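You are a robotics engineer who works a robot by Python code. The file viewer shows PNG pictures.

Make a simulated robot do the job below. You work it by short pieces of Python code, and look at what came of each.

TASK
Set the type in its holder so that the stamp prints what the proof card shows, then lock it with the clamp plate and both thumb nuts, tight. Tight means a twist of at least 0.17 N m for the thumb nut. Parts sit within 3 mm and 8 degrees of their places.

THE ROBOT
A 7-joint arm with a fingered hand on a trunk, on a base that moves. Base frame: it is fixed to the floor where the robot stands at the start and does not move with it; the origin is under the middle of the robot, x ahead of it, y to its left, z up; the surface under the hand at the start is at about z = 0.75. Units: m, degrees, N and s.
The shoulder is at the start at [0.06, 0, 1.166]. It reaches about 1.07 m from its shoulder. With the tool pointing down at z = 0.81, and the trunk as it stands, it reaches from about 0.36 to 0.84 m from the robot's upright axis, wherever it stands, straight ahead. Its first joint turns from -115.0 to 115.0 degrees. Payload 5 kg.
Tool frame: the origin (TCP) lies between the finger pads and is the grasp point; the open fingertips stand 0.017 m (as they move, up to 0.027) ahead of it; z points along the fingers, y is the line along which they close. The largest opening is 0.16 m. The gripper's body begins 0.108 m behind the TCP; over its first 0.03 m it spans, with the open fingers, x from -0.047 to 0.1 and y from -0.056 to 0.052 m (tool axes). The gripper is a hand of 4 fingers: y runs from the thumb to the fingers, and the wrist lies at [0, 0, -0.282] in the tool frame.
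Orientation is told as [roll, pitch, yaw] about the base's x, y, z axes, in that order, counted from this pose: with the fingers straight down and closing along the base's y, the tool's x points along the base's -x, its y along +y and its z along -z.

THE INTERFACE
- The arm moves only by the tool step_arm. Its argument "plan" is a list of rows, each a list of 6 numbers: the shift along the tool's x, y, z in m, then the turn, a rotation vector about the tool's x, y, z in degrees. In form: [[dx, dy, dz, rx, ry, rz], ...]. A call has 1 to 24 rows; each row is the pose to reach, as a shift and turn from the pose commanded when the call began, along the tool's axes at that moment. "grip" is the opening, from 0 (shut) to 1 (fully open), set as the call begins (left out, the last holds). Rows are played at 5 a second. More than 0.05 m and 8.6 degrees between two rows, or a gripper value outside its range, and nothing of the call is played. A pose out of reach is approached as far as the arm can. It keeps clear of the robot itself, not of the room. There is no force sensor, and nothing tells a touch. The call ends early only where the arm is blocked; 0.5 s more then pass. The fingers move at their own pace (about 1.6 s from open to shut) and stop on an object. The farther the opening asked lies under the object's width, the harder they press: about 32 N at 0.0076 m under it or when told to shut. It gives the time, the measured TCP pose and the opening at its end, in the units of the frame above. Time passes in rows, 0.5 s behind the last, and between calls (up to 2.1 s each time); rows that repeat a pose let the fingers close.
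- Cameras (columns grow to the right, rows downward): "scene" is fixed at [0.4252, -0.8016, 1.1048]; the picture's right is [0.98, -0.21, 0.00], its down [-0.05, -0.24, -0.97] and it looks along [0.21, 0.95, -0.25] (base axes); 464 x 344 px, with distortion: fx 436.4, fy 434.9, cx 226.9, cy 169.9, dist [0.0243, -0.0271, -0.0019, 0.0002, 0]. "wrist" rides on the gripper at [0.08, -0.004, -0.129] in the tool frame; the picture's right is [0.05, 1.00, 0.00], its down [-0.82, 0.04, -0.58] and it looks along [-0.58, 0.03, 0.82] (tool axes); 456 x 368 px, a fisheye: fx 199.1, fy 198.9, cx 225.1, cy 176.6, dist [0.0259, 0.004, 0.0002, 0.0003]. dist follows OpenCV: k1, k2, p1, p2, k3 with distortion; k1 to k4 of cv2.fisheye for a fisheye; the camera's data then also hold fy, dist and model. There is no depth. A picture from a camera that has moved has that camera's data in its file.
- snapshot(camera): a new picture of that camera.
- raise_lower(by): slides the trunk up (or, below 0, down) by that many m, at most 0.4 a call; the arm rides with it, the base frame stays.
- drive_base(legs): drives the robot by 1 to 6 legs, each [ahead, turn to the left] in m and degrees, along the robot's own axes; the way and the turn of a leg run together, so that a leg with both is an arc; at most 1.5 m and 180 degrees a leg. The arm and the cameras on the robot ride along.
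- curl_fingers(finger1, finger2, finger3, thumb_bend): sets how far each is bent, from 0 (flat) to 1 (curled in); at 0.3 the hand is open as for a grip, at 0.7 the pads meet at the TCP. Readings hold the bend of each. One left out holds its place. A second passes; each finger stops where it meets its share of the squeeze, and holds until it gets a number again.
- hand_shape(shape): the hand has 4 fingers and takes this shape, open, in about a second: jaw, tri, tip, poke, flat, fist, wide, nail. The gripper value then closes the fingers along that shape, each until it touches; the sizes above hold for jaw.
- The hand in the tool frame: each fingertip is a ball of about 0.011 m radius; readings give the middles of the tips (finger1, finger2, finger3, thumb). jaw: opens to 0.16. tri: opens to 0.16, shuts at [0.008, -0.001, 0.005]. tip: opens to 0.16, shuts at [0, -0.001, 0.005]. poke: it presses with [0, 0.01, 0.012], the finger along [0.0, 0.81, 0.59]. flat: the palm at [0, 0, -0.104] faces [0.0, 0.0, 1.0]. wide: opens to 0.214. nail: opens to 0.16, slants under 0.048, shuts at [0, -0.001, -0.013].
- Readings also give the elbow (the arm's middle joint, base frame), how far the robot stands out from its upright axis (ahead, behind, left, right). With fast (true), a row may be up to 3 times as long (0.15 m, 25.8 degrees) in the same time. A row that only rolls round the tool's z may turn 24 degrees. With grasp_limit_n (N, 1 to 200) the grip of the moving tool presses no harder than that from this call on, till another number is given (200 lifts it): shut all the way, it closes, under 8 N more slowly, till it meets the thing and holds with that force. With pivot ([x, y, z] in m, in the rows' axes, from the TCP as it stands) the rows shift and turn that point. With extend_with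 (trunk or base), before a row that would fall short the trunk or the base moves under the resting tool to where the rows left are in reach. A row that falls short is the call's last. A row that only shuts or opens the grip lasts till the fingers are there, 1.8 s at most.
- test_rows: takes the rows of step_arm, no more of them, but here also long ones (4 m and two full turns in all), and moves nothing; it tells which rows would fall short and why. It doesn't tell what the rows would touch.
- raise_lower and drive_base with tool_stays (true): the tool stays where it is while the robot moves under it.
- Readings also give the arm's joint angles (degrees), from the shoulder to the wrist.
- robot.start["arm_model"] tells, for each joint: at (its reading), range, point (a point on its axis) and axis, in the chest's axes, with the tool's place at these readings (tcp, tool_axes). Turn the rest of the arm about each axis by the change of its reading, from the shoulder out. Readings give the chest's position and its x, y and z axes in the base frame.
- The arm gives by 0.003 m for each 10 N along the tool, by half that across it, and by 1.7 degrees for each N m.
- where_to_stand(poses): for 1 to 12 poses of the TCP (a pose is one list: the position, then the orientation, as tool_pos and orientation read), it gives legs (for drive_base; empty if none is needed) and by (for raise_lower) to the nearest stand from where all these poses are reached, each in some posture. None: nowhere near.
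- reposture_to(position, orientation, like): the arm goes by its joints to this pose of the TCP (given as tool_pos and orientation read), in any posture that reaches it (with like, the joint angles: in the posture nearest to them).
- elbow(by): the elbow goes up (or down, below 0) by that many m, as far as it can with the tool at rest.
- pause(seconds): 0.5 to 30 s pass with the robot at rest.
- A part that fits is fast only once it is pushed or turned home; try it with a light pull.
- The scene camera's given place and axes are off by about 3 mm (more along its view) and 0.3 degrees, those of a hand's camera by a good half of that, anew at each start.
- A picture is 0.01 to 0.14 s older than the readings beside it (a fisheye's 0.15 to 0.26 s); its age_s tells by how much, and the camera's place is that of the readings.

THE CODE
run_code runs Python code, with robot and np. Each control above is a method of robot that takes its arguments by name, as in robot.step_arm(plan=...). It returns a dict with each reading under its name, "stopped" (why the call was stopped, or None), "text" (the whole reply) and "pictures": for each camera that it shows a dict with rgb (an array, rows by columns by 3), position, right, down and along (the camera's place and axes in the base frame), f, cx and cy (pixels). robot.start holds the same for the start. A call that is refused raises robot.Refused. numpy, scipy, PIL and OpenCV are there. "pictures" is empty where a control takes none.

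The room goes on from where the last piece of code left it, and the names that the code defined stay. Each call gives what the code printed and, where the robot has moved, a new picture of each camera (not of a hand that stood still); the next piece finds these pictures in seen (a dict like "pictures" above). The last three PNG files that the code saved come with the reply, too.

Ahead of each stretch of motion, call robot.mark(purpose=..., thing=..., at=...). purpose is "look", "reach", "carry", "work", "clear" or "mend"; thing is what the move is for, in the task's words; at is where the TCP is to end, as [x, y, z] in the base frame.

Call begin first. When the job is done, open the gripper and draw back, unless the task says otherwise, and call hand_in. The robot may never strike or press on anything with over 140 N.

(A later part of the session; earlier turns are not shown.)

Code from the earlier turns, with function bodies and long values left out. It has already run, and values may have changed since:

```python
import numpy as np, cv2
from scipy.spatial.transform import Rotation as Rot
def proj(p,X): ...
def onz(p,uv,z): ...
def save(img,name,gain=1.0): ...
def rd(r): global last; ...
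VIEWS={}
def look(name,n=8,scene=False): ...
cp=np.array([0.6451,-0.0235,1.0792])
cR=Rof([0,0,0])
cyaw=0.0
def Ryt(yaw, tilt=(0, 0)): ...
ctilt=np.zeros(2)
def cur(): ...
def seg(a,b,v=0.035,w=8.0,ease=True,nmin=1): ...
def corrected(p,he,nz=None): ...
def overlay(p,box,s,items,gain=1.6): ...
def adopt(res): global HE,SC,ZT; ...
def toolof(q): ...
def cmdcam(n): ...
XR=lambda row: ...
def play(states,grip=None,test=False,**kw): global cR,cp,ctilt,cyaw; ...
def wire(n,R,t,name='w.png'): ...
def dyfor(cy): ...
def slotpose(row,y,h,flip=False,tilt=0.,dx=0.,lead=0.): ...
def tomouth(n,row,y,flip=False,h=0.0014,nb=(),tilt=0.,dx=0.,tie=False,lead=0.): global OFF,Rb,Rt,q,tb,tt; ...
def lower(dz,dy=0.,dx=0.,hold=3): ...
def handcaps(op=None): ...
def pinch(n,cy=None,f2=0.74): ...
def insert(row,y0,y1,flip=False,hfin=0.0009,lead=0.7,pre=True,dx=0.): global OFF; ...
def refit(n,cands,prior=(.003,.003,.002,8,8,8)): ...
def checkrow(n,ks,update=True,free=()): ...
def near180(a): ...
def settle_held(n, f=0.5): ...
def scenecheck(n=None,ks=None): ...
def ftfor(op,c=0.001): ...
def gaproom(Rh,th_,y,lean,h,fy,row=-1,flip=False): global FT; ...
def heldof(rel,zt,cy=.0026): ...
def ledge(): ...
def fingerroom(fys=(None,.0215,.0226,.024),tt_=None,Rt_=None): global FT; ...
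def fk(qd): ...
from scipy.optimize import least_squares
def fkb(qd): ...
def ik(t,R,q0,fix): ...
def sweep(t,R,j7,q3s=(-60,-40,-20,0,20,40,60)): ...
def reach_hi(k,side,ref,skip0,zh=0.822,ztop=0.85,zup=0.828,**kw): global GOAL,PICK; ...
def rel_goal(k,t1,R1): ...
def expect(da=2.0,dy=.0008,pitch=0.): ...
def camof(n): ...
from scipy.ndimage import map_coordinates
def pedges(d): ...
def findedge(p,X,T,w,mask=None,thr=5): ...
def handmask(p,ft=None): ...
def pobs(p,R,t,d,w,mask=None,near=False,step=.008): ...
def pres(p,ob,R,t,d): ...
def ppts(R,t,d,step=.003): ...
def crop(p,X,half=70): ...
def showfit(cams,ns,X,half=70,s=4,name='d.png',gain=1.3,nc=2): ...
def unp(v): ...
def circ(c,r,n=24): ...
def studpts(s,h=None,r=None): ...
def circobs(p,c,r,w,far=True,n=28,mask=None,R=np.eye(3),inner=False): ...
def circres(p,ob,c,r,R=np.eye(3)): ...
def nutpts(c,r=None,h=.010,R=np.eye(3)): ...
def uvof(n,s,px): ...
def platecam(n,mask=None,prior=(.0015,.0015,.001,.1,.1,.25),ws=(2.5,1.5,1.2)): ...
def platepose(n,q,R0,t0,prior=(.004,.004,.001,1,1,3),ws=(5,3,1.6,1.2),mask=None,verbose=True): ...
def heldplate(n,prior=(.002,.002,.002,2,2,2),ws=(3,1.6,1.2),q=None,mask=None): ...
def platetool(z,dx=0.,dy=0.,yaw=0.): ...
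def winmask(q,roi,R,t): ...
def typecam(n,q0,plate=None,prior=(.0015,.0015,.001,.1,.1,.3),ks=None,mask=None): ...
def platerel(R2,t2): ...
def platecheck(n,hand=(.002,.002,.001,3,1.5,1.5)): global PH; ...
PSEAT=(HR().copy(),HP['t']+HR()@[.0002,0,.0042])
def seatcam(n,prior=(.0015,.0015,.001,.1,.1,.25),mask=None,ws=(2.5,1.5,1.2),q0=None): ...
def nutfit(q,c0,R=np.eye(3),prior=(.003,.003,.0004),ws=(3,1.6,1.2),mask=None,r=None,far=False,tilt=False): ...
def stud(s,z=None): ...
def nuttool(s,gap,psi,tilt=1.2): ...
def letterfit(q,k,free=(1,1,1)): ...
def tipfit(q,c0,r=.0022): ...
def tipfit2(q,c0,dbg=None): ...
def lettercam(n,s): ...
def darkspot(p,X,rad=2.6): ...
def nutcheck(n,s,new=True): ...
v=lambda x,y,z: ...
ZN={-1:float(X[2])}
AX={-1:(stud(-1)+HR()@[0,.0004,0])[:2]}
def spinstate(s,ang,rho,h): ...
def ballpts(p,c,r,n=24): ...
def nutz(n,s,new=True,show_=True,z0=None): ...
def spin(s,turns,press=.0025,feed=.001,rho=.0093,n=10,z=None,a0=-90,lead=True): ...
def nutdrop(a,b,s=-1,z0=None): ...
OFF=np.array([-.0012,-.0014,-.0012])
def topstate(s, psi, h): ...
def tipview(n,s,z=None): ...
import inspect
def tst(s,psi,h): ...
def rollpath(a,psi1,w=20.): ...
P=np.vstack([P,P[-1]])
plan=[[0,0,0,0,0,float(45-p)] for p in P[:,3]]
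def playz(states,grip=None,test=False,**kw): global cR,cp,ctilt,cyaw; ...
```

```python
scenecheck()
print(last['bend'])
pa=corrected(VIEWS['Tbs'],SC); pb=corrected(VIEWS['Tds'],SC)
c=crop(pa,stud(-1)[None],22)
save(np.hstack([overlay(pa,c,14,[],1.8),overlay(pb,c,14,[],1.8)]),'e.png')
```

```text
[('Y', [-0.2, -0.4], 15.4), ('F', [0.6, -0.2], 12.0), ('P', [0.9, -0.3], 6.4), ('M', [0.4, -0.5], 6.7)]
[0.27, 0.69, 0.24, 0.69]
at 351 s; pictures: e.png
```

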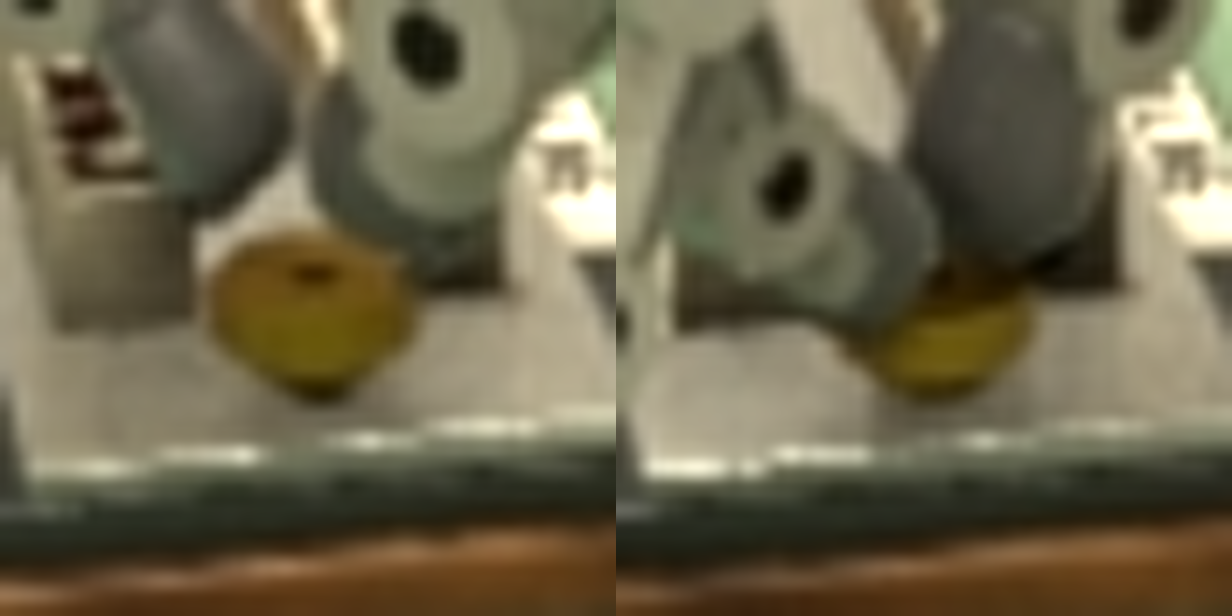

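```python
g=cur().copy(); g[2]+=0.0105
robot.mark(purpose='work',thing='thumb nut',at=[float(x) for x in g[:3]])
r=playz(seg(cur(),g,v=0.006)); print(last['fingertips'],last['bend'])
r=robot.curl_fingers(finger1=0,finger3=0); rd(r); print(last['tool_pos'],last['fingertips'],last['bend'])
look('Te',scene=True); tipview('Te',-1)
_=nutdrop('Tbs','Tes')
```

```text
[[0.0303, 0.1077, -0.0027], [-0.0002, 0.0103, 0.0054], [-0.0298, 0.1079, -0.0014], [0.0001, -0.0145, 0.0028]] [0.16, 0.7, 0.16, 0.69]
[0.5365, -0.1168, 0.8132] [[0.0306, 0.1275, -0.0167], [-0.0004, 0.0135, 0.0055], [-0.0303, 0.1266, -0.0162], [-0.0004, -0.0148, 0.004]] [0.0, 0.69, 0.0, 0.69]
balls from the axis [[-11.1, -8.2], [12.1, 8.0]] undersides above the nut [6.4 5.9]
[ -7.8  -9.  -10.2 -10.5 -12.  -11.   -9.6  -8.3  -8.2] 
 [-0.4  0.4  0.7 -0.7 -0.2 -0.5 -0.8 -0.9 -0.8]
at 353 s; pictures: scene, wrist, d.png
```

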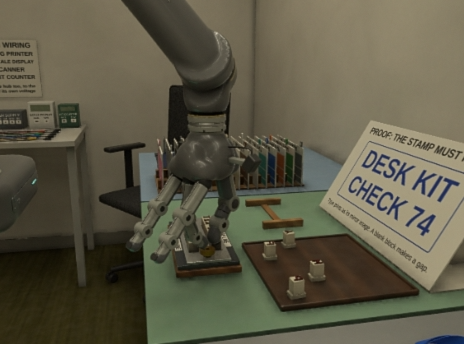

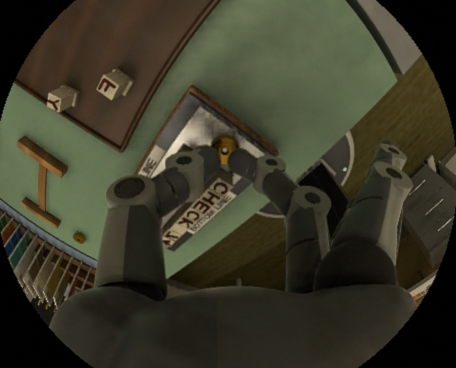

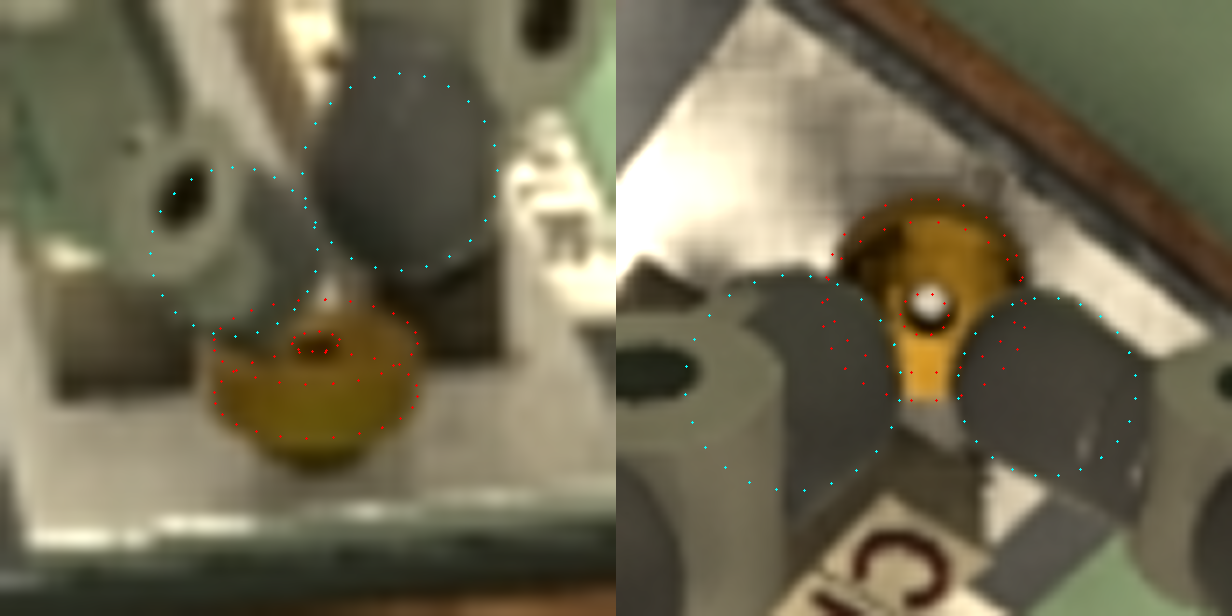

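```python
def stroke(s,z,psi0,psi1,press=0.005,lift=0.004,w=22.,pitch=0.001,end_lift=True):
    a=cur(); P=[]
    if abs(a[3]-psi0)>.01: P.append(rollpath(a,psi0,w=23.5)); a=P[-1][-1]
    b=tst(s,psi0,z-press); P.append(seg(a,b,v=0.005,ease=False)); P.append(b[None])
    P.append(rollpath(b,psi1,w=w)); c=P[-1][-1]; z1=z-pitch*(psi0-psi1)/360
    if end_lift: d=tst(s,psi1,z1+lift); P.append(seg(c,d,v=0.005,ease=False))
    return np.vstack(P),z1
def runsplit(P):
    # split the calls at the turning points (where the hand stands anyway)
    dpsi=np.diff(np.r_[cyaw,P[:,3]]); cuts=[0]
    for i in range(1,len(P)):
        if dpsi[i]<-1e-6 and abs(dpsi[i-1])<1e-6: cuts.append(i)
        if dpsi[i]>1e-6 and abs(dpsi[i-1])<1e-6: cuts.append(i)
    cuts.append(len(P))
    for i,j in zip(cuts[:-1],cuts[1:]):
        assert j-i<=24; r=playz(P[i:j]); print('  ',last['t'],last['tool_pos'],last['orientation'],last['bend'],last['fingertips'][1],last['fingertips'][3],'j3,j7',last['joint angles'][2],last['joint angles'][6])
    return r
ZA=ZN[-1]-0.00078
P,z1=stroke(-1,ZA,25,-255); print(len(P),z1)
robot.mark(purpose='work',thing='thumb nut',at=[float(x) for x in P[-1][:3]])
runsplit(P); ZA=z1
look('Tf',scene=True); tipview('Tf',-1,ZA)
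_=nutdrop('Tbs','Tfs')
```

```text
35 0.7902228896365813
   356.8 [0.535, -0.1135, 0.8067] [0.2, 0.0, 25.2] [0.03, 0.7, 0.0, 0.69] [-0.0001, 0.0107, 0.0051] [-0.0004, -0.0148, 0.004] j3,j7 59.5 -112.5
   360.5 [0.5356, -0.1162, 0.8105] [0.0, 0.2, 105.3] [0.03, 0.69, 0.0, 0.69] [-0.0004, 0.0123, 0.0066] [-0.0004, -0.0148, 0.004] j3,j7 2.7 138.9
balls from the axis [[-11.8, -3.6], [14.4, 3.4]] undersides above the nut [3.8 4.4]
[ -7.8  -9.  -10.2 -10.5 -12.  -11.   -9.6  -8.3  -8.2] 
 [-0.8 -0.5 -1.3 -2.4 -0.3 -0.9 -5.8 -1.4 -1.4]
at 361 s; pictures: scene, wrist, d.png
```

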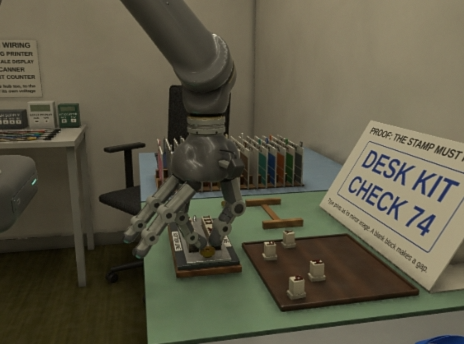

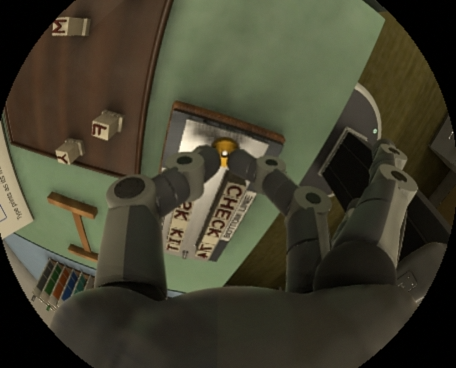

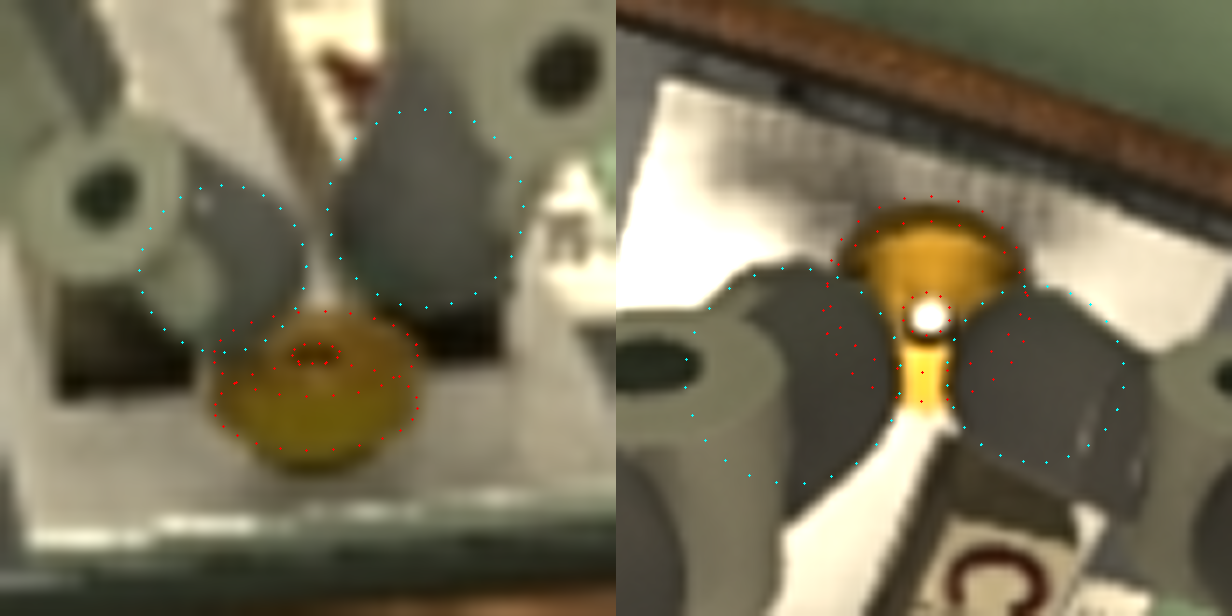

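```python
P,z1=stroke(-1,ZA,25,-255)
robot.mark(purpose='work',thing='thumb nut',at=[float(x) for x in P[-1][:3]])
runsplit(P); ZA=z1
look('Tg',scene=True)
P,z1=stroke(-1,ZA,-40,-255)
runsplit(P); ZA=z1
look('Th',scene=True); tipview('Th',-1,ZA); print(ZA)
_=nutdrop('Tfs','Tgs',z0=ZA+.001);_=nutdrop('Tgs','Ths',z0=ZA+.001)
ps=[corrected(VIEWS[n],SC) for n in ('Tfs','Tgs','Ths')]; c=crop(ps[0],stud(-1)[None],16)
save(np.hstack([overlay(p,c,14,[],1.8) for p in ps]),'e.png')
```

```text
364.0 [0.5357, -0.1151, 0.8073] [0.1, -0.2, 25.2] [0.03, 0.7, 0.0, 0.69] [-0.0007, 0.0108, 0.0047] [-0.0004, -0.0148, 0.004] j3,j7 57.5 -113.4
   367.8 [0.5358, -0.1155, 0.8097] [-0.1, -0.2, 105.3] [0.03, 0.7, 0.0, 0.69] [0.0001, 0.0118, 0.006] [-0.0004, -0.0148, 0.004] j3,j7 -0.2 136.8
   370.8 [0.5368, -0.1163, 0.8056] [0.5, -0.3, -40.0] [0.03, 0.7, 0.0, 0.69] [0.0011, 0.0107, 0.0036] [-0.0004, -0.0148, 0.004] j3,j7 42.2 -57.1
   374.0 [0.5354, -0.117, 0.8103] [0.0, 0.1, 105.1] [0.03, 0.7, 0.0, 0.69] [-0.0007, 0.0115, 0.0061] [-0.0004, -0.0148, 0.004] j3,j7 -1.1 137.2
balls from the axis [[-11.1, -3.1], [14.4, 3.4]] undersides above the nut [4.3 4.4]
0.7888478896365813
[ -8.1 -15.5  -8.5  -9.8 -10.1  -9.3  -7.6  -6.9  -7.6] 
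 [-8.5 -0.3 -0.8 -0.5 -0.6 -0.9 -0.6 -1.  -0.6]
[-16.6 -15.8  -9.3 -10.3 -10.7 -10.2  -8.2  -7.9  -8.2] 
 [ 0.3  0.4 -0.7 -0.9 -0.8 -0.2 -0.6 -0.5 -0.9]
at 374 s; pictures: scene, wrist, d.png, e.png
```

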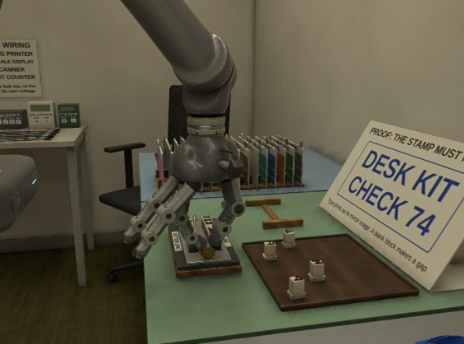

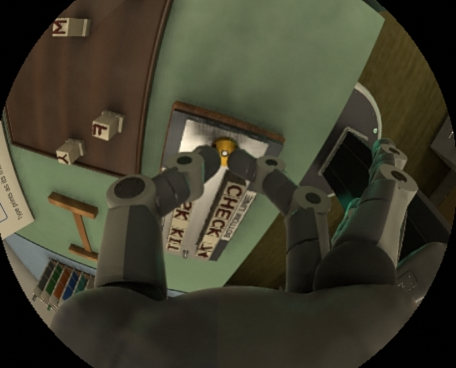

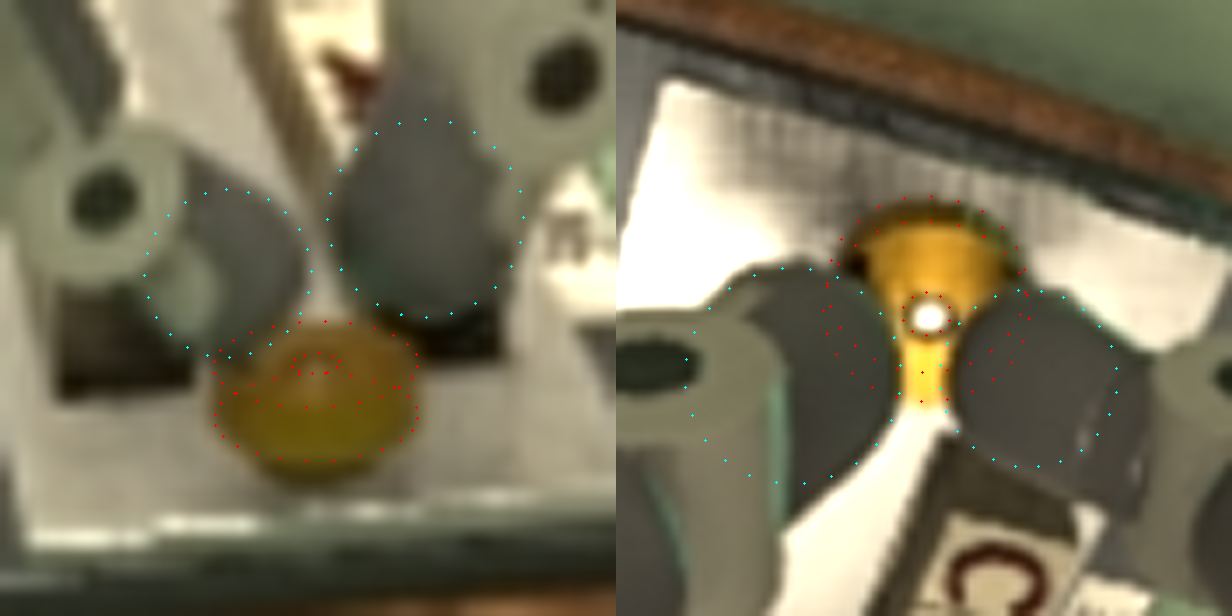

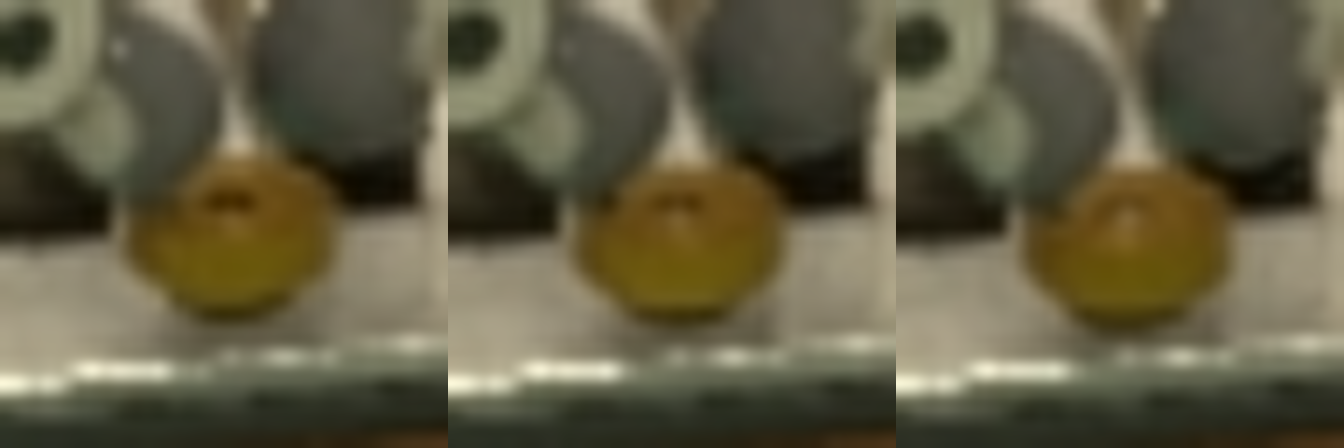

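```python
def chroma_shift(a,b,s,z):
    # vertical shift of the nut's yellow outline between two scene pictures
    pa,pb=corrected(VIEWS[a],SC),corrected(VIEWS[b],SC); c=np.r_[AX[s],z-.005]; uv=proj(pa,c[None])[0]; k=np.linalg.norm(proj(pa,(c-[0,0,.001])[None])[0]-uv)
    def f(p):
        im=p['rgb'].astype(float); return im[...,2]
    A,B=f(pa),f(pb); xs=np.arange(-5.5,5.6,.5)/1.75*k*1.75/k*(k/0.53); out=[]
    X,Y=np.meshgrid(uv[0]+np.arange(-3,6.1,.5)*(k/.53),uv[1]+np.arange(-1,8.1,.5)*(k/.53))
    a0=map_coordinates(A,[Y,X],order=3)
    def res(u): return (map_coordinates(B,[Y+u[0],X],order=3)*u[1]+u[2]-a0).ravel()
    u=least_squares(res,[0.2,1,0],loss='soft_l1',f_scale=3).x
    return round(u[0]/k,2)
for a,b in (('Tbs','Tes'),('Tes','Tfs'),('Tfs','Tgs'),('Tgs','Ths')): print(a,b,chroma_shift(a,b,-1,ZA+.001))
P,z1=stroke(-1,ZA,-40,-255)
robot.mark(purpose='work',thing='thumb nut',at=[float(x) for x in P[-1][:3]])
runsplit(P); ZA=z1
look('Ti',scene=True); tipview('Ti',-1,ZA); print(ZA)
_=nutdrop('Ths','Tis',z0=ZA+.001); print(chroma_shift('Ths','Tis',-1,ZA+.0005))
ps=[corrected(VIEWS[n],SC) for n in ('Tgs','Ths','Tis')]; c=crop(ps[0],stud(-1)[None],16)
save(np.hstack([overlay(p,c,14,[],1.8) for p in ps]),'e.png')
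```

```text
Tbs Tes 0.2
Tes Tfs 0.34
Tfs Tgs 0.44
Tgs Ths 0.46
   377.1 [0.5373, -0.1159, 0.8046] [0.3, -0.2, -39.9] [0.03, 0.71, 0.0, 0.69] [-0.0007, 0.0097, 0.0042] [-0.0004, -0.0148, 0.004] j3,j7 39.9 -58.2
   380.3 [0.5363, -0.1157, 0.8084] [-0.2, 0.0, 104.9] [0.03, 0.7, 0.0, 0.69] [-0.0004, 0.0118, 0.0055] [-0.0004, -0.0148, 0.004] j3,j7 -4.8 135.3
balls from the axis [[-11.3, -3.5], [14.4, 3.4]] undersides above the nut [4.9 4.4]
0.788250667414359
[-15.7 -20.   -8.6 -10.4 -10.8  -9.5  -7.9  -7.7  -8.1] 
 [-0.3  0.  -1.3 -0.9 -0.6 -0.9 -1.4 -1.3 -1.1]
0.2
at 380 s; pictures: scene, wrist, d.png, e.png
```

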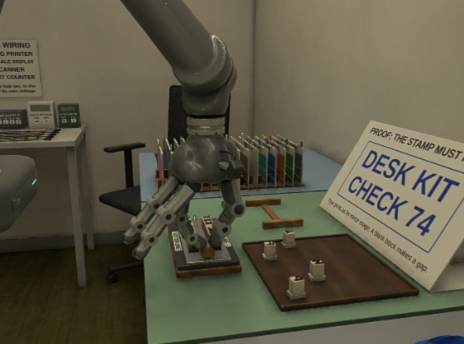

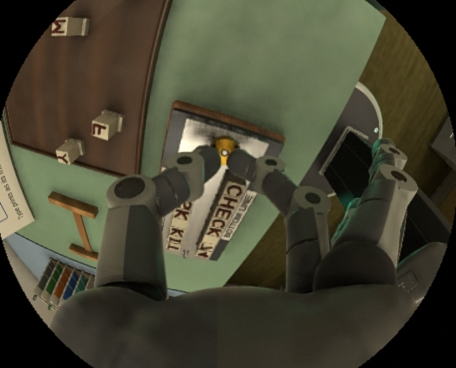

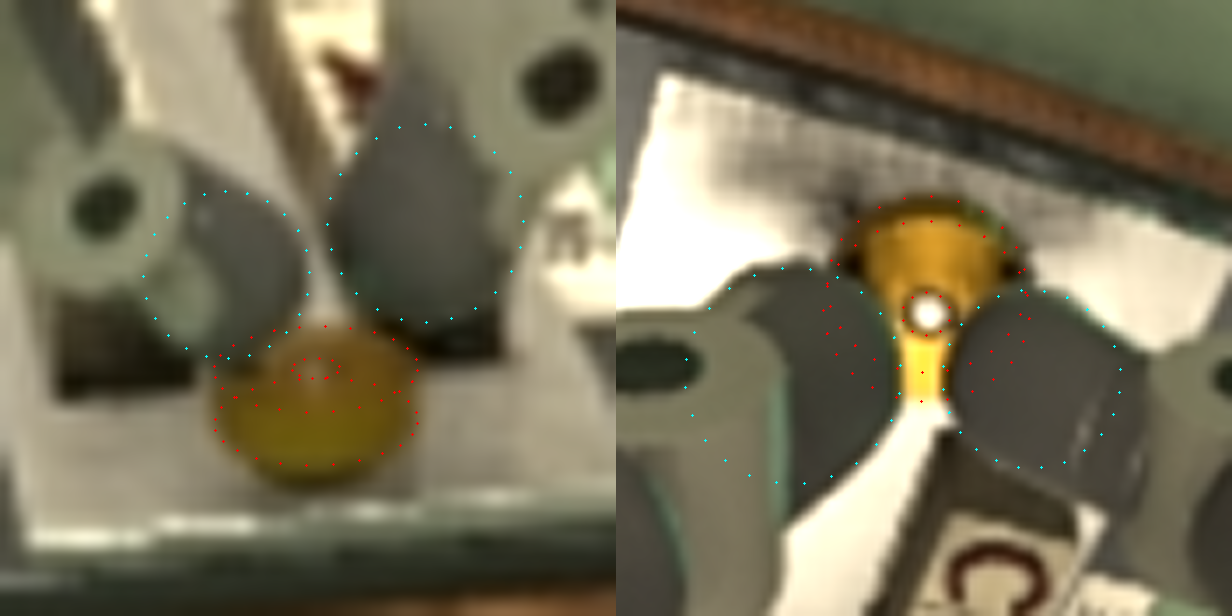

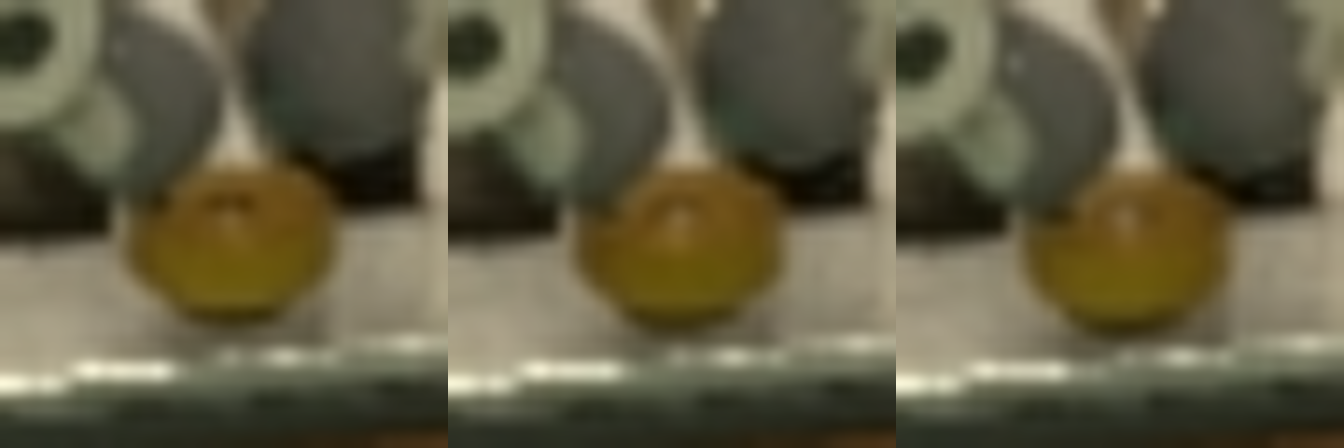

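```python
import matplotlib
matplotlib.use('Agg')
import matplotlib.pyplot as plt
def profs(names,s,z):
    fig,ax=plt.subplots(2,2,figsize=(14,10))
    for n in names:
        p=corrected(VIEWS[n+'s'],SC); v=np.r_[AX[s],0]-p['position']; v[2]=0; v/=np.linalg.norm(v); e=np.cross(v,[0,0,1.]); zs=np.arange(z-.024,z+.012,.0001); im=p['rgb'].astype(float); G=[]
        for off in np.arange(-.003,.0051,.001):
            uv=proj(p,np.r_[AX[s],0]+e*off+np.outer(zs,[0,0,1])); G.append([map_coordinates(im[...,c],[uv[:,1],uv[:,0]],order=3) for c in range(3)])
        G=np.mean(G,0); ax[0,0].plot((zs-z)*1e3,G[2]/(G[0]+G[1])*2,label=n); ax[0,1].plot((zs-z)*1e3,G[1]/G[0],label=n); ax[1,0].plot((zs-z)*1e3,G[1],label=n)
        q=cmdcam(n); uv=proj(q,stud(s)[None])[0]; im=q['rgb'].astype(float); Y,X=np.mgrid[:im.shape[0],:im.shape[1]]
        for it in range(4):
            w=np.clip(im[...,2]-110,0,None)*(np.hypot(X-uv[0],Y-uv[1])<4.5); uv=np.array([(w*X).sum(),(w*Y).sum()])/w.sum()
        ys=np.arange(-22,20,.05); g=np.mean([[map_coordinates(im[...,c],[uv[1]+ys,uv[0]+dx-ys*.05],order=3) for c in range(3)] for dx in(-1,0,1)],0)
        ax[1,1].plot(ys,g[2]/(g[0]+g[1])*2,label=n)
    for a in ax.ravel(): a.grid(); a.legend()
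    plt.tight_layout(); plt.savefig('e.png',dpi=90); plt.close()
profs(['Tf','Tg','Th','Ti'],-1,ZA)
```

```text
Traceback (most recent call last):
  File "code214", line 1, in <module>
    import matplotlib
ModuleNotFoundError: No module named 'matplotlib'
at 380 s; pictures: none, as the robot has not moved
```

```python
COL=[(200,0,0),(0,150,0),(0,0,220),(200,120,0),(150,0,200),(0,160,160),(0,0,0)]
def plot(curves,w=640,h=420):
    im=np.full((h,w,3),255,np.uint8); x0=min(c[0].min() for c in curves); x1=max(c[0].max() for c in curves); y0=min(c[1].min() for c in curves); y1=max(c[1].max() for c in curves)
    for t in np.arange(np.ceil(x0/2)*2,x1,2):
        X=int((t-x0)/(x1-x0)*(w-1)); cv2.line(im,(X,0),(X,h),(225,225,225)); cv2.putText(im,'%d'%t,(X-8,h-4),0,.35,(0,0,0))
    for i,(x,y,l) in enumerate(curves):
        cv2.polylines(im,[np.c_[(x-x0)/(x1-x0)*(w-1)*8,(h-20-(y-y0)/(y1-y0)*(h-30))*8].astype(np.int32)],False,COL[i%7],1,cv2.LINE_AA,3); cv2.putText(im,l,(5,15+14*i),0,.45,COL[i%7])
    return im
def profs(names,s,z):
    C=[[],[],[],[]]
    for n in names:
        p=corrected(VIEWS[n+'s'],SC); v=np.r_[AX[s],0]-p['position']; v[2]=0; v/=np.linalg.norm(v); e=np.cross(v,[0,0,1.]); zs=np.arange(z-.024,z+.012,.0001); im=p['rgb'].astype(float); G=[]
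        for off in np.arange(-.003,.0051,.001):
            uv=proj(p,np.r_[AX[s],0]+e*off+np.outer(zs,[0,0,1])); G.append([map_coordinates(im[...,c],[uv[:,1],uv[:,0]],order=3) for c in range(3)])
        G=np.mean(G,0); x=(zs-z)*1e3; C[0].append((x,G[2]/(G[0]+G[1])*2,n)); C[1].append((x,G[1]/G[0],n)); C[2].append((x,G[1],n))
        q=cmdcam(n); uv=proj(q,stud(s)[None])[0]; im=q['rgb'].astype(float); Y,X=np.mgrid[:im.shape[0],:im.shape[1]]
        for it in range(4):
            w=np.clip(im[...,2]-110,0,None)*(np.hypot(X-uv[0],Y-uv[1])<4.5)+1e-9*(np.hypot(X-uv[0],Y-uv[1])<4.5); uv=np.array([(w*X).sum(),(w*Y).sum()])/w.sum()
        ys=np.arange(-22,20,.05); g=np.mean([[map_coordinates(im[...,c],[uv[1]+ys,uv[0]+dx-ys*.05],order=3) for c in range(3)] for dx in(-1,0,1)],0)
        C[3].append((ys,g[2]/(g[0]+g[1])*2,n))
    I=[plot(c) for c in C]; save(np.vstack([np.hstack(I[:2]),np.hstack(I[2:])]),'e.png'); return C
C=profs(['Tb','Te','Tf','Tg','Th','Ti'],-1,ZA)
```

```text
at 380 s; pictures: e.png
```

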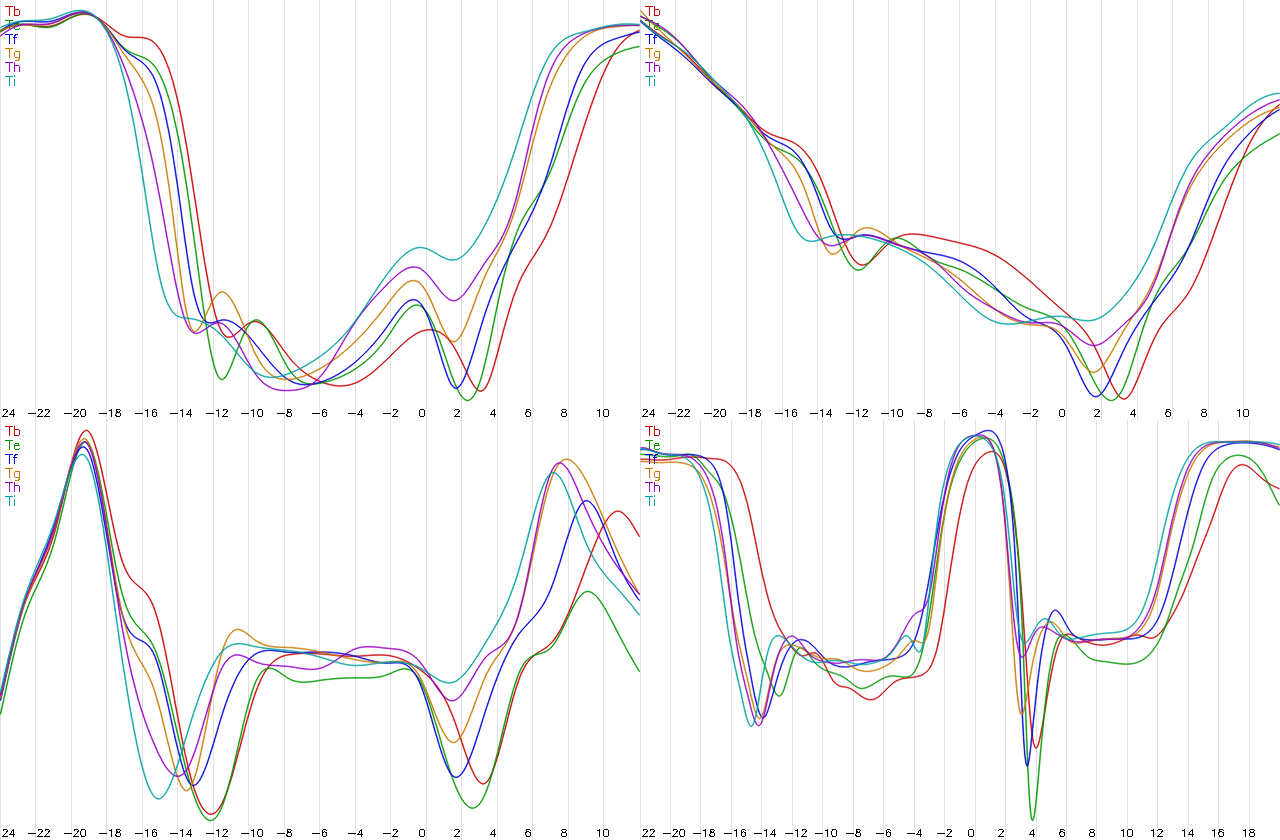

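```python
def posediff(a,b,vis=False):
    qa=cmdcam(a); A=cv2.cvtColor(np.clip(VIEWS[a]['rgb'],0,255).astype(np.uint8),cv2.COLOR_RGB2GRAY); B=cv2.cvtColor(np.clip(VIEWS[b]['rgb'],0,255).astype(np.uint8),cv2.COLOR_RGB2GRAY)
    def nrm(I):
        I=np.log(I.astype(np.float32)+12); I=cv2.GaussianBlur(I,(0,0),.7)-cv2.GaussianBlur(I,(0,0),5); return np.clip(128+I*150,0,255).astype(np.uint8)
    A2,B2=nrm(A),nrm(B); m=np.zeros(A.shape,np.uint8); cv2.circle(m,(225,177),215,1,-1); m[272:]=0
    cv2.fillPoly(m,[np.array([[92,280],[96,172],[170,135],[250,128],[300,150],[330,170],[335,115],[410,130],[430,200],[410,280]])],0)
    pts=cv2.goodFeaturesToTrack(A2,300,.02,5,mask=m); p2,st,_=cv2.calcOpticalFlowPyrLK(A2,B2,pts,None,winSize=(13,13),maxLevel=2,criteria=(3,50,.001)); p3,st2,_=cv2.calcOpticalFlowPyrLK(B2,A2,p2,None,winSize=(13,13),maxLevel=2,criteria=(3,50,.001))
    ok=(st[:,0]&st2[:,0]).astype(bool)&(np.linalg.norm(p3-pts,axis=2)[:,0]<.15); u,v=pts[ok,0].astype(float),p2[ok,0].astype(float)
    D=np.array([onz(qa,x,qa['position'][2]-1.)-qa['position'] for x in u]).reshape(-1,3); D/=np.linalg.norm(D,axis=1)[:,None]
    good=D[:,2]<0; 
    chk=np.linalg.norm(proj(qa,qa['position']+D)-u,axis=1)<.5; D[~chk]*=-1
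    d=np.where(D[:,2]<-.1,(qa['position'][2]-.765)/np.maximum(-D[:,2],.1),1.); X=qa['position']+D*d[:,None]
    ont=(X[:,0]>.455)&(X[:,0]<.95)&(abs(X[:,1])<.5)&(D[:,2]<-.1); rho0=np.where(ont,1/d,1/1.2); sr=np.where(ont,.12/d,.8)
    t1,R1=toolof(qa)
    def cam(z):
        R=Rot.from_rotvec(z[3:6],degrees=True).as_matrix(); q=dict(qa); q['position']=t1+z[:3]*1e-3+R@(qa['position']-t1)
        for k in('right','down','along'): q[k]=R@np.array(qa[k])
        return q
    def res(z):
        q=cam(z); f0=proj(q,qa['position']+D/rho0[:,None]); g=proj(q,qa['position']+D/(rho0+sr)[:,None])-f0; r=v-f0; s2=.12**2
        k=(r*g).sum(1)/((g*g).sum(1)+s2); return np.r_[((r-g*k[:,None])/.12).ravel(),k]
    o=least_squares(res,np.zeros(6),loss='cauchy',f_scale=1.5); sd=np.sqrt(np.diag(np.linalg.inv(o.jac.T@o.jac)))
    print(a,b,len(u),'shift mm',np.round(o.x[:3],2),'turn deg',np.round(o.x[3:],3),'+-',np.round(sd[3:],3)); return o.x
posediff('Td','Te'); posediff('Tb','Tc'); posediff('Tg','Th'); posediff('Th','Ti');
```

```text
Td Te 95 shift mm [0.71 2.15 0.81] turn deg [ 0.79  -0.102 -0.447] +- [0.009 0.018 0.009]
Tb Tc 70 shift mm [-2.06 -0.   -0.87] turn deg [ 0.079  1.007 -0.204] +- [0.022 0.009 0.013]
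Tg Th 55 shift mm [ 0.3  -0.53 -0.3 ] turn deg [-0.345 -0.051 -0.086] +- [0.016 0.015 0.011]
Th Ti 64 shift mm [-0.54  0.83 -0.84] turn deg [ 0.183 -0.15  -0.141] +- [0.016 0.015 0.01 ]
at 380 s; pictures: none, as the robot has not moved
```

```python
src=inspect.getsource(posediff).replace("o=least_squares(res,np.zeros(6),loss='cauchy',f_scale=1.5);","z0=np.r_[(np.array(VIEWS[b]['read']['tool_pos'])-VIEWS[a]['read']['tool_pos'])*1e3,0,0,0]; o=least_squares(res,z0,loss='soft_l1',f_scale=2,diff_step=None,x_scale=[1,1,1,.1,.1,.1]); o=least_squares(res,o.x,loss='cauchy',f_scale=1.5,x_scale=[1,1,1,.1,.1,.1]); globals()['DBG']=(u,v,ont,res(o.x),A2);")
exec(src)
posediff('Td','Te'); u,v,ont,rr,A2=DBG
im=cv2.resize(np.clip(VIEWS['Td']['rgb'],0,255).astype(np.uint8),None,fx=2.5,fy=2.5,interpolation=cv2.INTER_CUBIC)
for a_,b_,o_,e_ in zip(u,v,ont,rr[:2*len(u)].reshape(-1,2)):
    p0=(a_+.5)*2.5; p1=p0+(b_-a_)*10; cv2.line(im,tuple(p0.astype(int)),tuple(p1.astype(int)),(255,0,0) if np.linalg.norm(e_)>3 else (0,255,0) if o_ else (0,255,255),1); cv2.circle(im,tuple(p0.astype(int)),2,(255,255,255))
save(im,'e.png')
posediff('Tb','Tc'); posediff('Tg','Th'); posediff('Th','Ti');
```

```text
Td Te 95 shift mm [1.61 1.75 7.19] turn deg [ 0.033 -0.017 -0.338] +- [0.027 0.059 0.008]
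Tb Tc 70 shift mm [ 0.34 -1.85 -8.04] turn deg [0.049 0.013 0.066] +- [0.051 0.044 0.02 ]
Tg Th 55 shift mm [ 0.3  -0.53 -0.3 ] turn deg [-0.345 -0.051 -0.086] +- [0.016 0.015 0.011]
Th Ti 64 shift mm [-0.54  0.83 -0.84] turn deg [ 0.183 -0.15  -0.141] +- [0.016 0.015 0.01 ]
at 380 s; pictures: e.png
```

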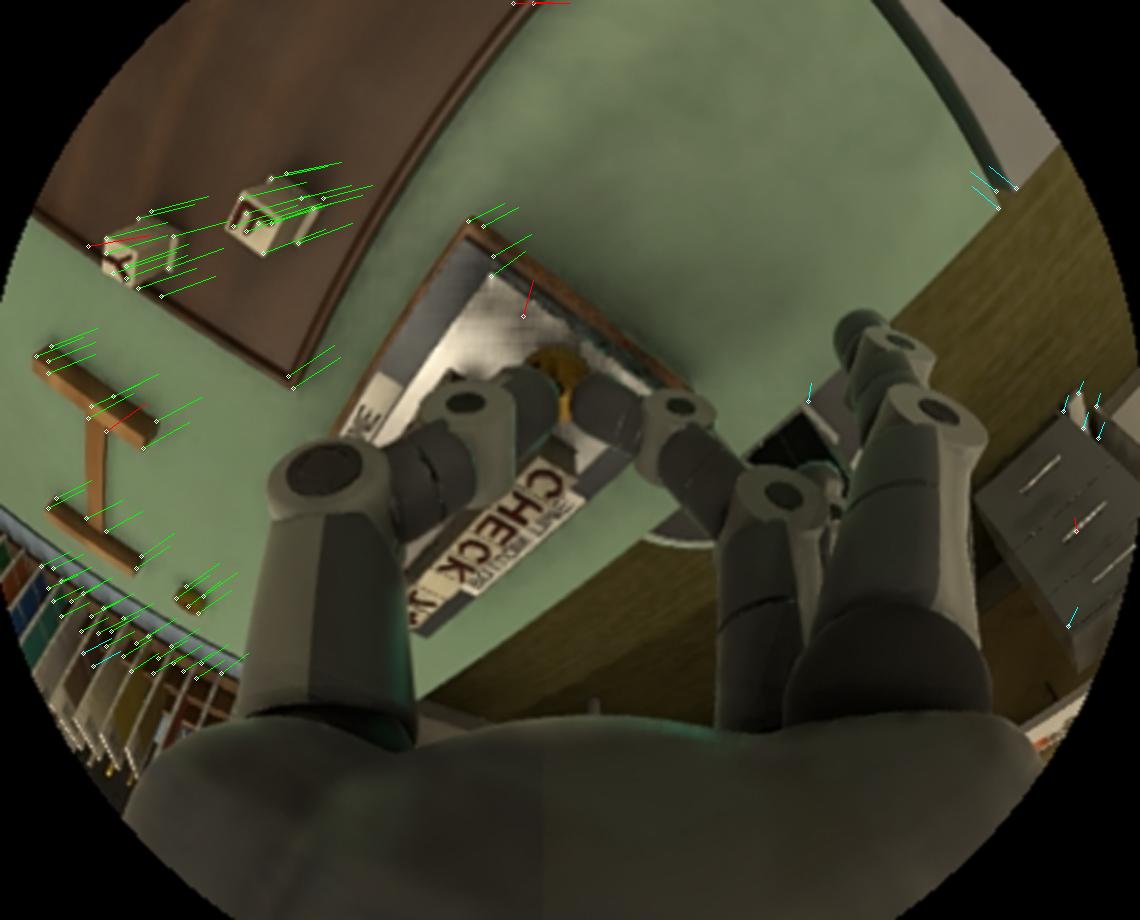

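```python
P,z1=stroke(-1,ZA,-40,-255)
robot.mark(purpose='work',thing='thumb nut',at=[float(x) for x in P[-1][:3]])
runsplit(P); ZA=z1
look('Tj',scene=True); tipview('Tj',-1,ZA); print(ZA,last["joints allow a turn about the tool's z of"])
C=profs(['Tf','Tg','Th','Ti','Tj'],-1,0.78825)
```

```text
383.4 [0.5367, -0.1166, 0.8043] [0.0, -0.3, -39.9] [0.03, 0.71, 0.0, 0.69] [-0.0005, 0.011, 0.0043] [-0.0004, -0.0148, 0.004] j3,j7 36.8 -59.4
   386.5 [0.5354, -0.1157, 0.808] [-0.1, 0.3, 105.2] [0.03, 0.7, 0.0, 0.69] [0.0004, 0.0105, 0.005] [-0.0004, -0.0148, 0.004] j3,j7 -8.1 134.5
balls from the axis [[-9.8, -3.9], [14.4, 3.4]] undersides above the nut [5.4 4.4]
0.7876534451921368 [160.0, -350.0]
at 387 s; pictures: scene, wrist, d.png, e.png
```

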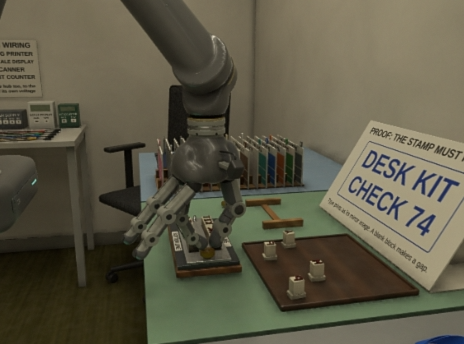

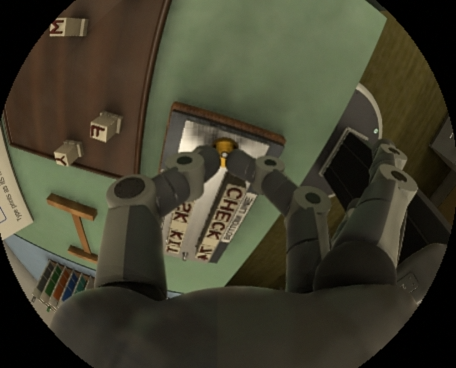

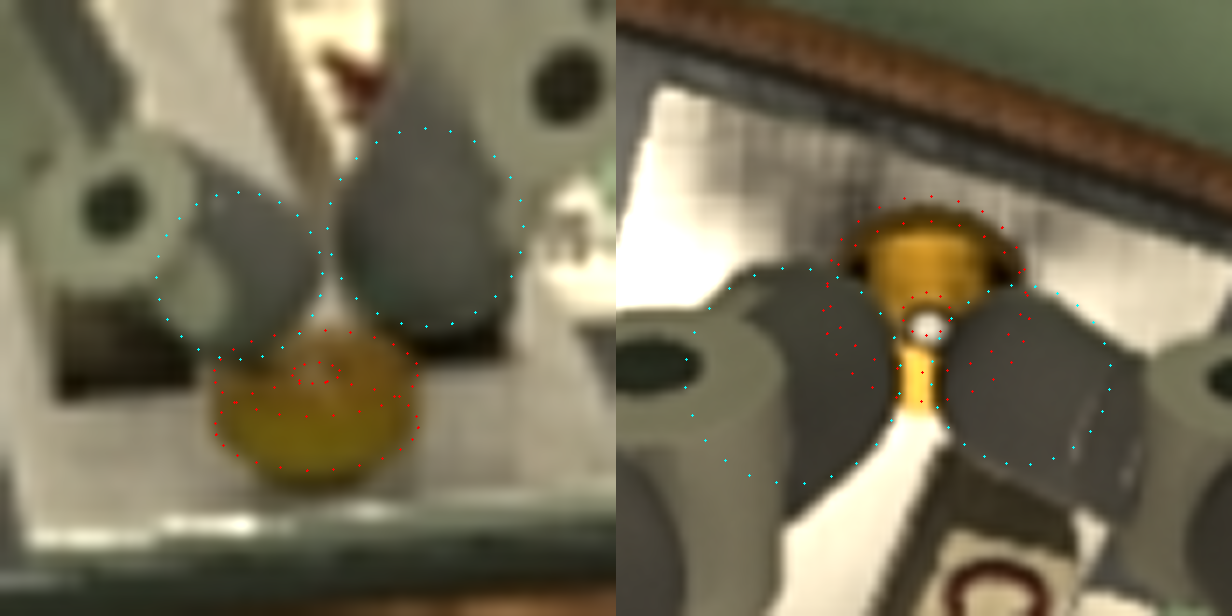

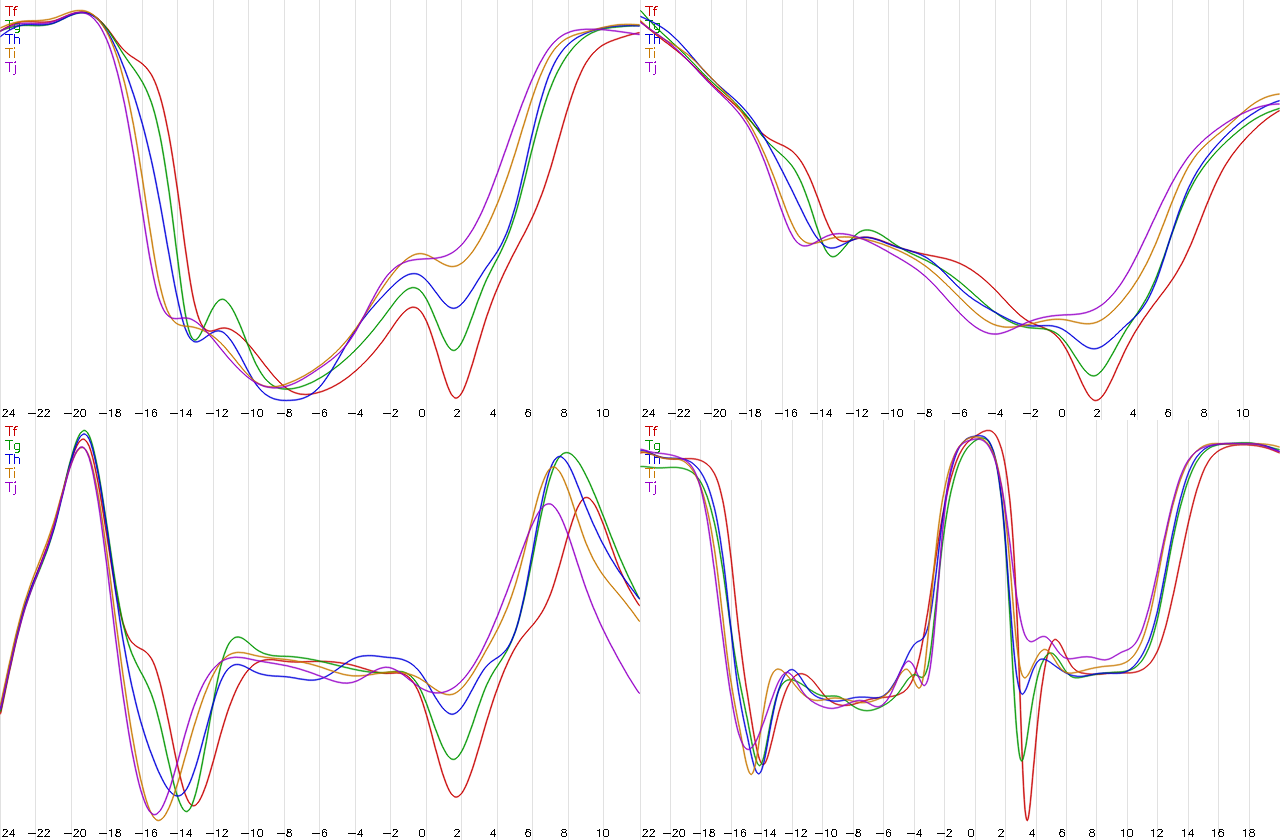

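```python
def nutcent(n,s,z):
    p=corrected(VIEWS[n+'s'],SC); v=np.r_[AX[s],0]-p['position']; v[2]=0; v/=np.linalg.norm(v); e=np.cross(v,[0,0,1.]); zs=np.arange(z-.0185,z+.012,.0001); im=p['rgb'].astype(float); out=[]
    for off in np.arange(-.009,.0111,.001):
        uv=proj(p,np.r_[AX[s],0]+e*off+np.outer(zs,[0,0,1])); G=np.array([map_coordinates(im[...,c],[uv[:,1],uv[:,0]],order=1) for c in range(3)])
        r=G[2]/(G[0]+G[1])*2; w=np.clip((0.80-r)/(0.80-0.42),0,1); mid=zs<z-.006
        out.append(((z-.006-w[mid].sum()*1e-4-z)*1e3,(z-.006+w[~mid].sum()*1e-4-z)*1e3))
    return np.array(out)
names=['Tb','Te','Tf','Tg','Th','Ti','Tj']; O={n:nutcent(n,-1,.78825) for n in names}
exp=[0,.78,1.56,2.33,2.93,3.53,4.13]
for n,e_ in zip(names,exp):
    d=O[n]-O['Tg']; print(n,'expected %.2f'%(2.33-e_),'bottom centre %.2f'%d[5:14,0].mean(),'bottom right %.2f'%d[16:,0].mean(),'top %.2f'%d[9:14,1].mean())
def wristedge(n,s):
    q=cmdcam(n); uv=proj(q,stud(s)[None])[0]; im=q['rgb'].astype(float); Y,X=np.mgrid[:im.shape[0],:im.shape[1]]; ratio=im[...,2]/(im[...,0]+im[...,1]+1)*2
    for it in range(5):
        w=np.clip(ratio-.55,0,.3)*np.clip(4.5-np.hypot(X-uv[0],Y-uv[1]),0,1); uv=np.array([(w*X).sum(),(w*Y).sum()])/w.sum()
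    ys=np.arange(-22,-8,.05); o=[]
    for dx in range(-6,7):
        g=map_coordinates(ratio,[uv[1]+ys,uv[0]+dx-ys*.05],order=1); o.append(-8-np.clip((.75-g)/(.75-.45),0,1).sum()*.05)
    return uv,np.mean(o)
for n in names[2:]: print(n,wristedge(n,-1))
posediff('Ti','Tj')
```

```text
Tb expected 2.33 bottom centre 1.51 bottom right 2.58 top 2.77
Te expected 1.55 bottom centre 0.91 bottom right 1.24 top 1.54
Tf expected 0.77 bottom centre 0.47 bottom right 0.75 top 1.23
Tg expected 0.00 bottom centre 0.00 bottom right 0.00 top 0.00
Th expected -0.60 bottom centre -0.64 bottom right -0.59 top -0.32
Ti expected -1.20 bottom centre -1.08 bottom right -1.46 top -1.22
Tj expected -1.80 bottom centre -1.35 bottom right -1.56 top -1.67
Tf (array([224.44653166, 153.05578143]), np.float64(-16.060814941617163))
Tg (array([224.20793675, 151.9275582 ]), np.float64(-16.555838412676657))
Th (array([224.3568954 , 152.80981514]), np.float64(-16.27645489852064))
Ti (array([224.30278548, 152.24550028]), np.float64(-16.63594109019601))
Tj (array([224.96490699, 154.6921364 ]), np.float64(-17.226556040568916))
Ti Tj 67 shift mm [ 0.02 -0.33 -3.31] turn deg [-0.308 -0.064  0.053] +- [0.019 0.021 0.009]
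at 387 s; pictures: none, as the robot has not moved
```

```python
ZA=0.7879; ZPL=PSEAT[1][2]; print(ZPL)
g=cur().copy(); g[2]=ZPL+0.017+0.0016-OFF[2]; g[:2]+=Ryt(g[3])[:2,0]*(-0.001); print(cur(),g)
robot.mark(purpose='work',thing='thumb nut',at=[float(x) for x in g[:3]])
a=cur(); P=np.array([a+(g-a)*f for f in(.05,.25,.55,.85,1,1)])
r=playz(P,grip=0.22,grasp_limit_n=20)
print(last['tool_pos'],last['orientation'],last['fingertips'],last['opening'])
look('Tk',scene=True); tipview('Tk',-1,ZA)
```

```text
0.7758331243755441
[   0.53579464   -0.11532738    0.80925345 -255.            0.            0.        ] [   0.53553582   -0.11436146    0.79563312 -255.            0.            0.        ]
[0.5361, -0.1157, 0.7959] [0.0, 0.2, 105.1] [[0.0298, 0.1245, -0.0151], [-0.0006, 0.0281, 0.0071], [-0.0298, 0.1247, -0.0142], [-0.0001, -0.0301, 0.0041]] 0.0333
balls from the axis [[-27.4, -6.5], [29.0, 8.1]] undersides above the nut [-10.6  -9.6]
at 389 s; pictures: scene, wrist, d.png
```

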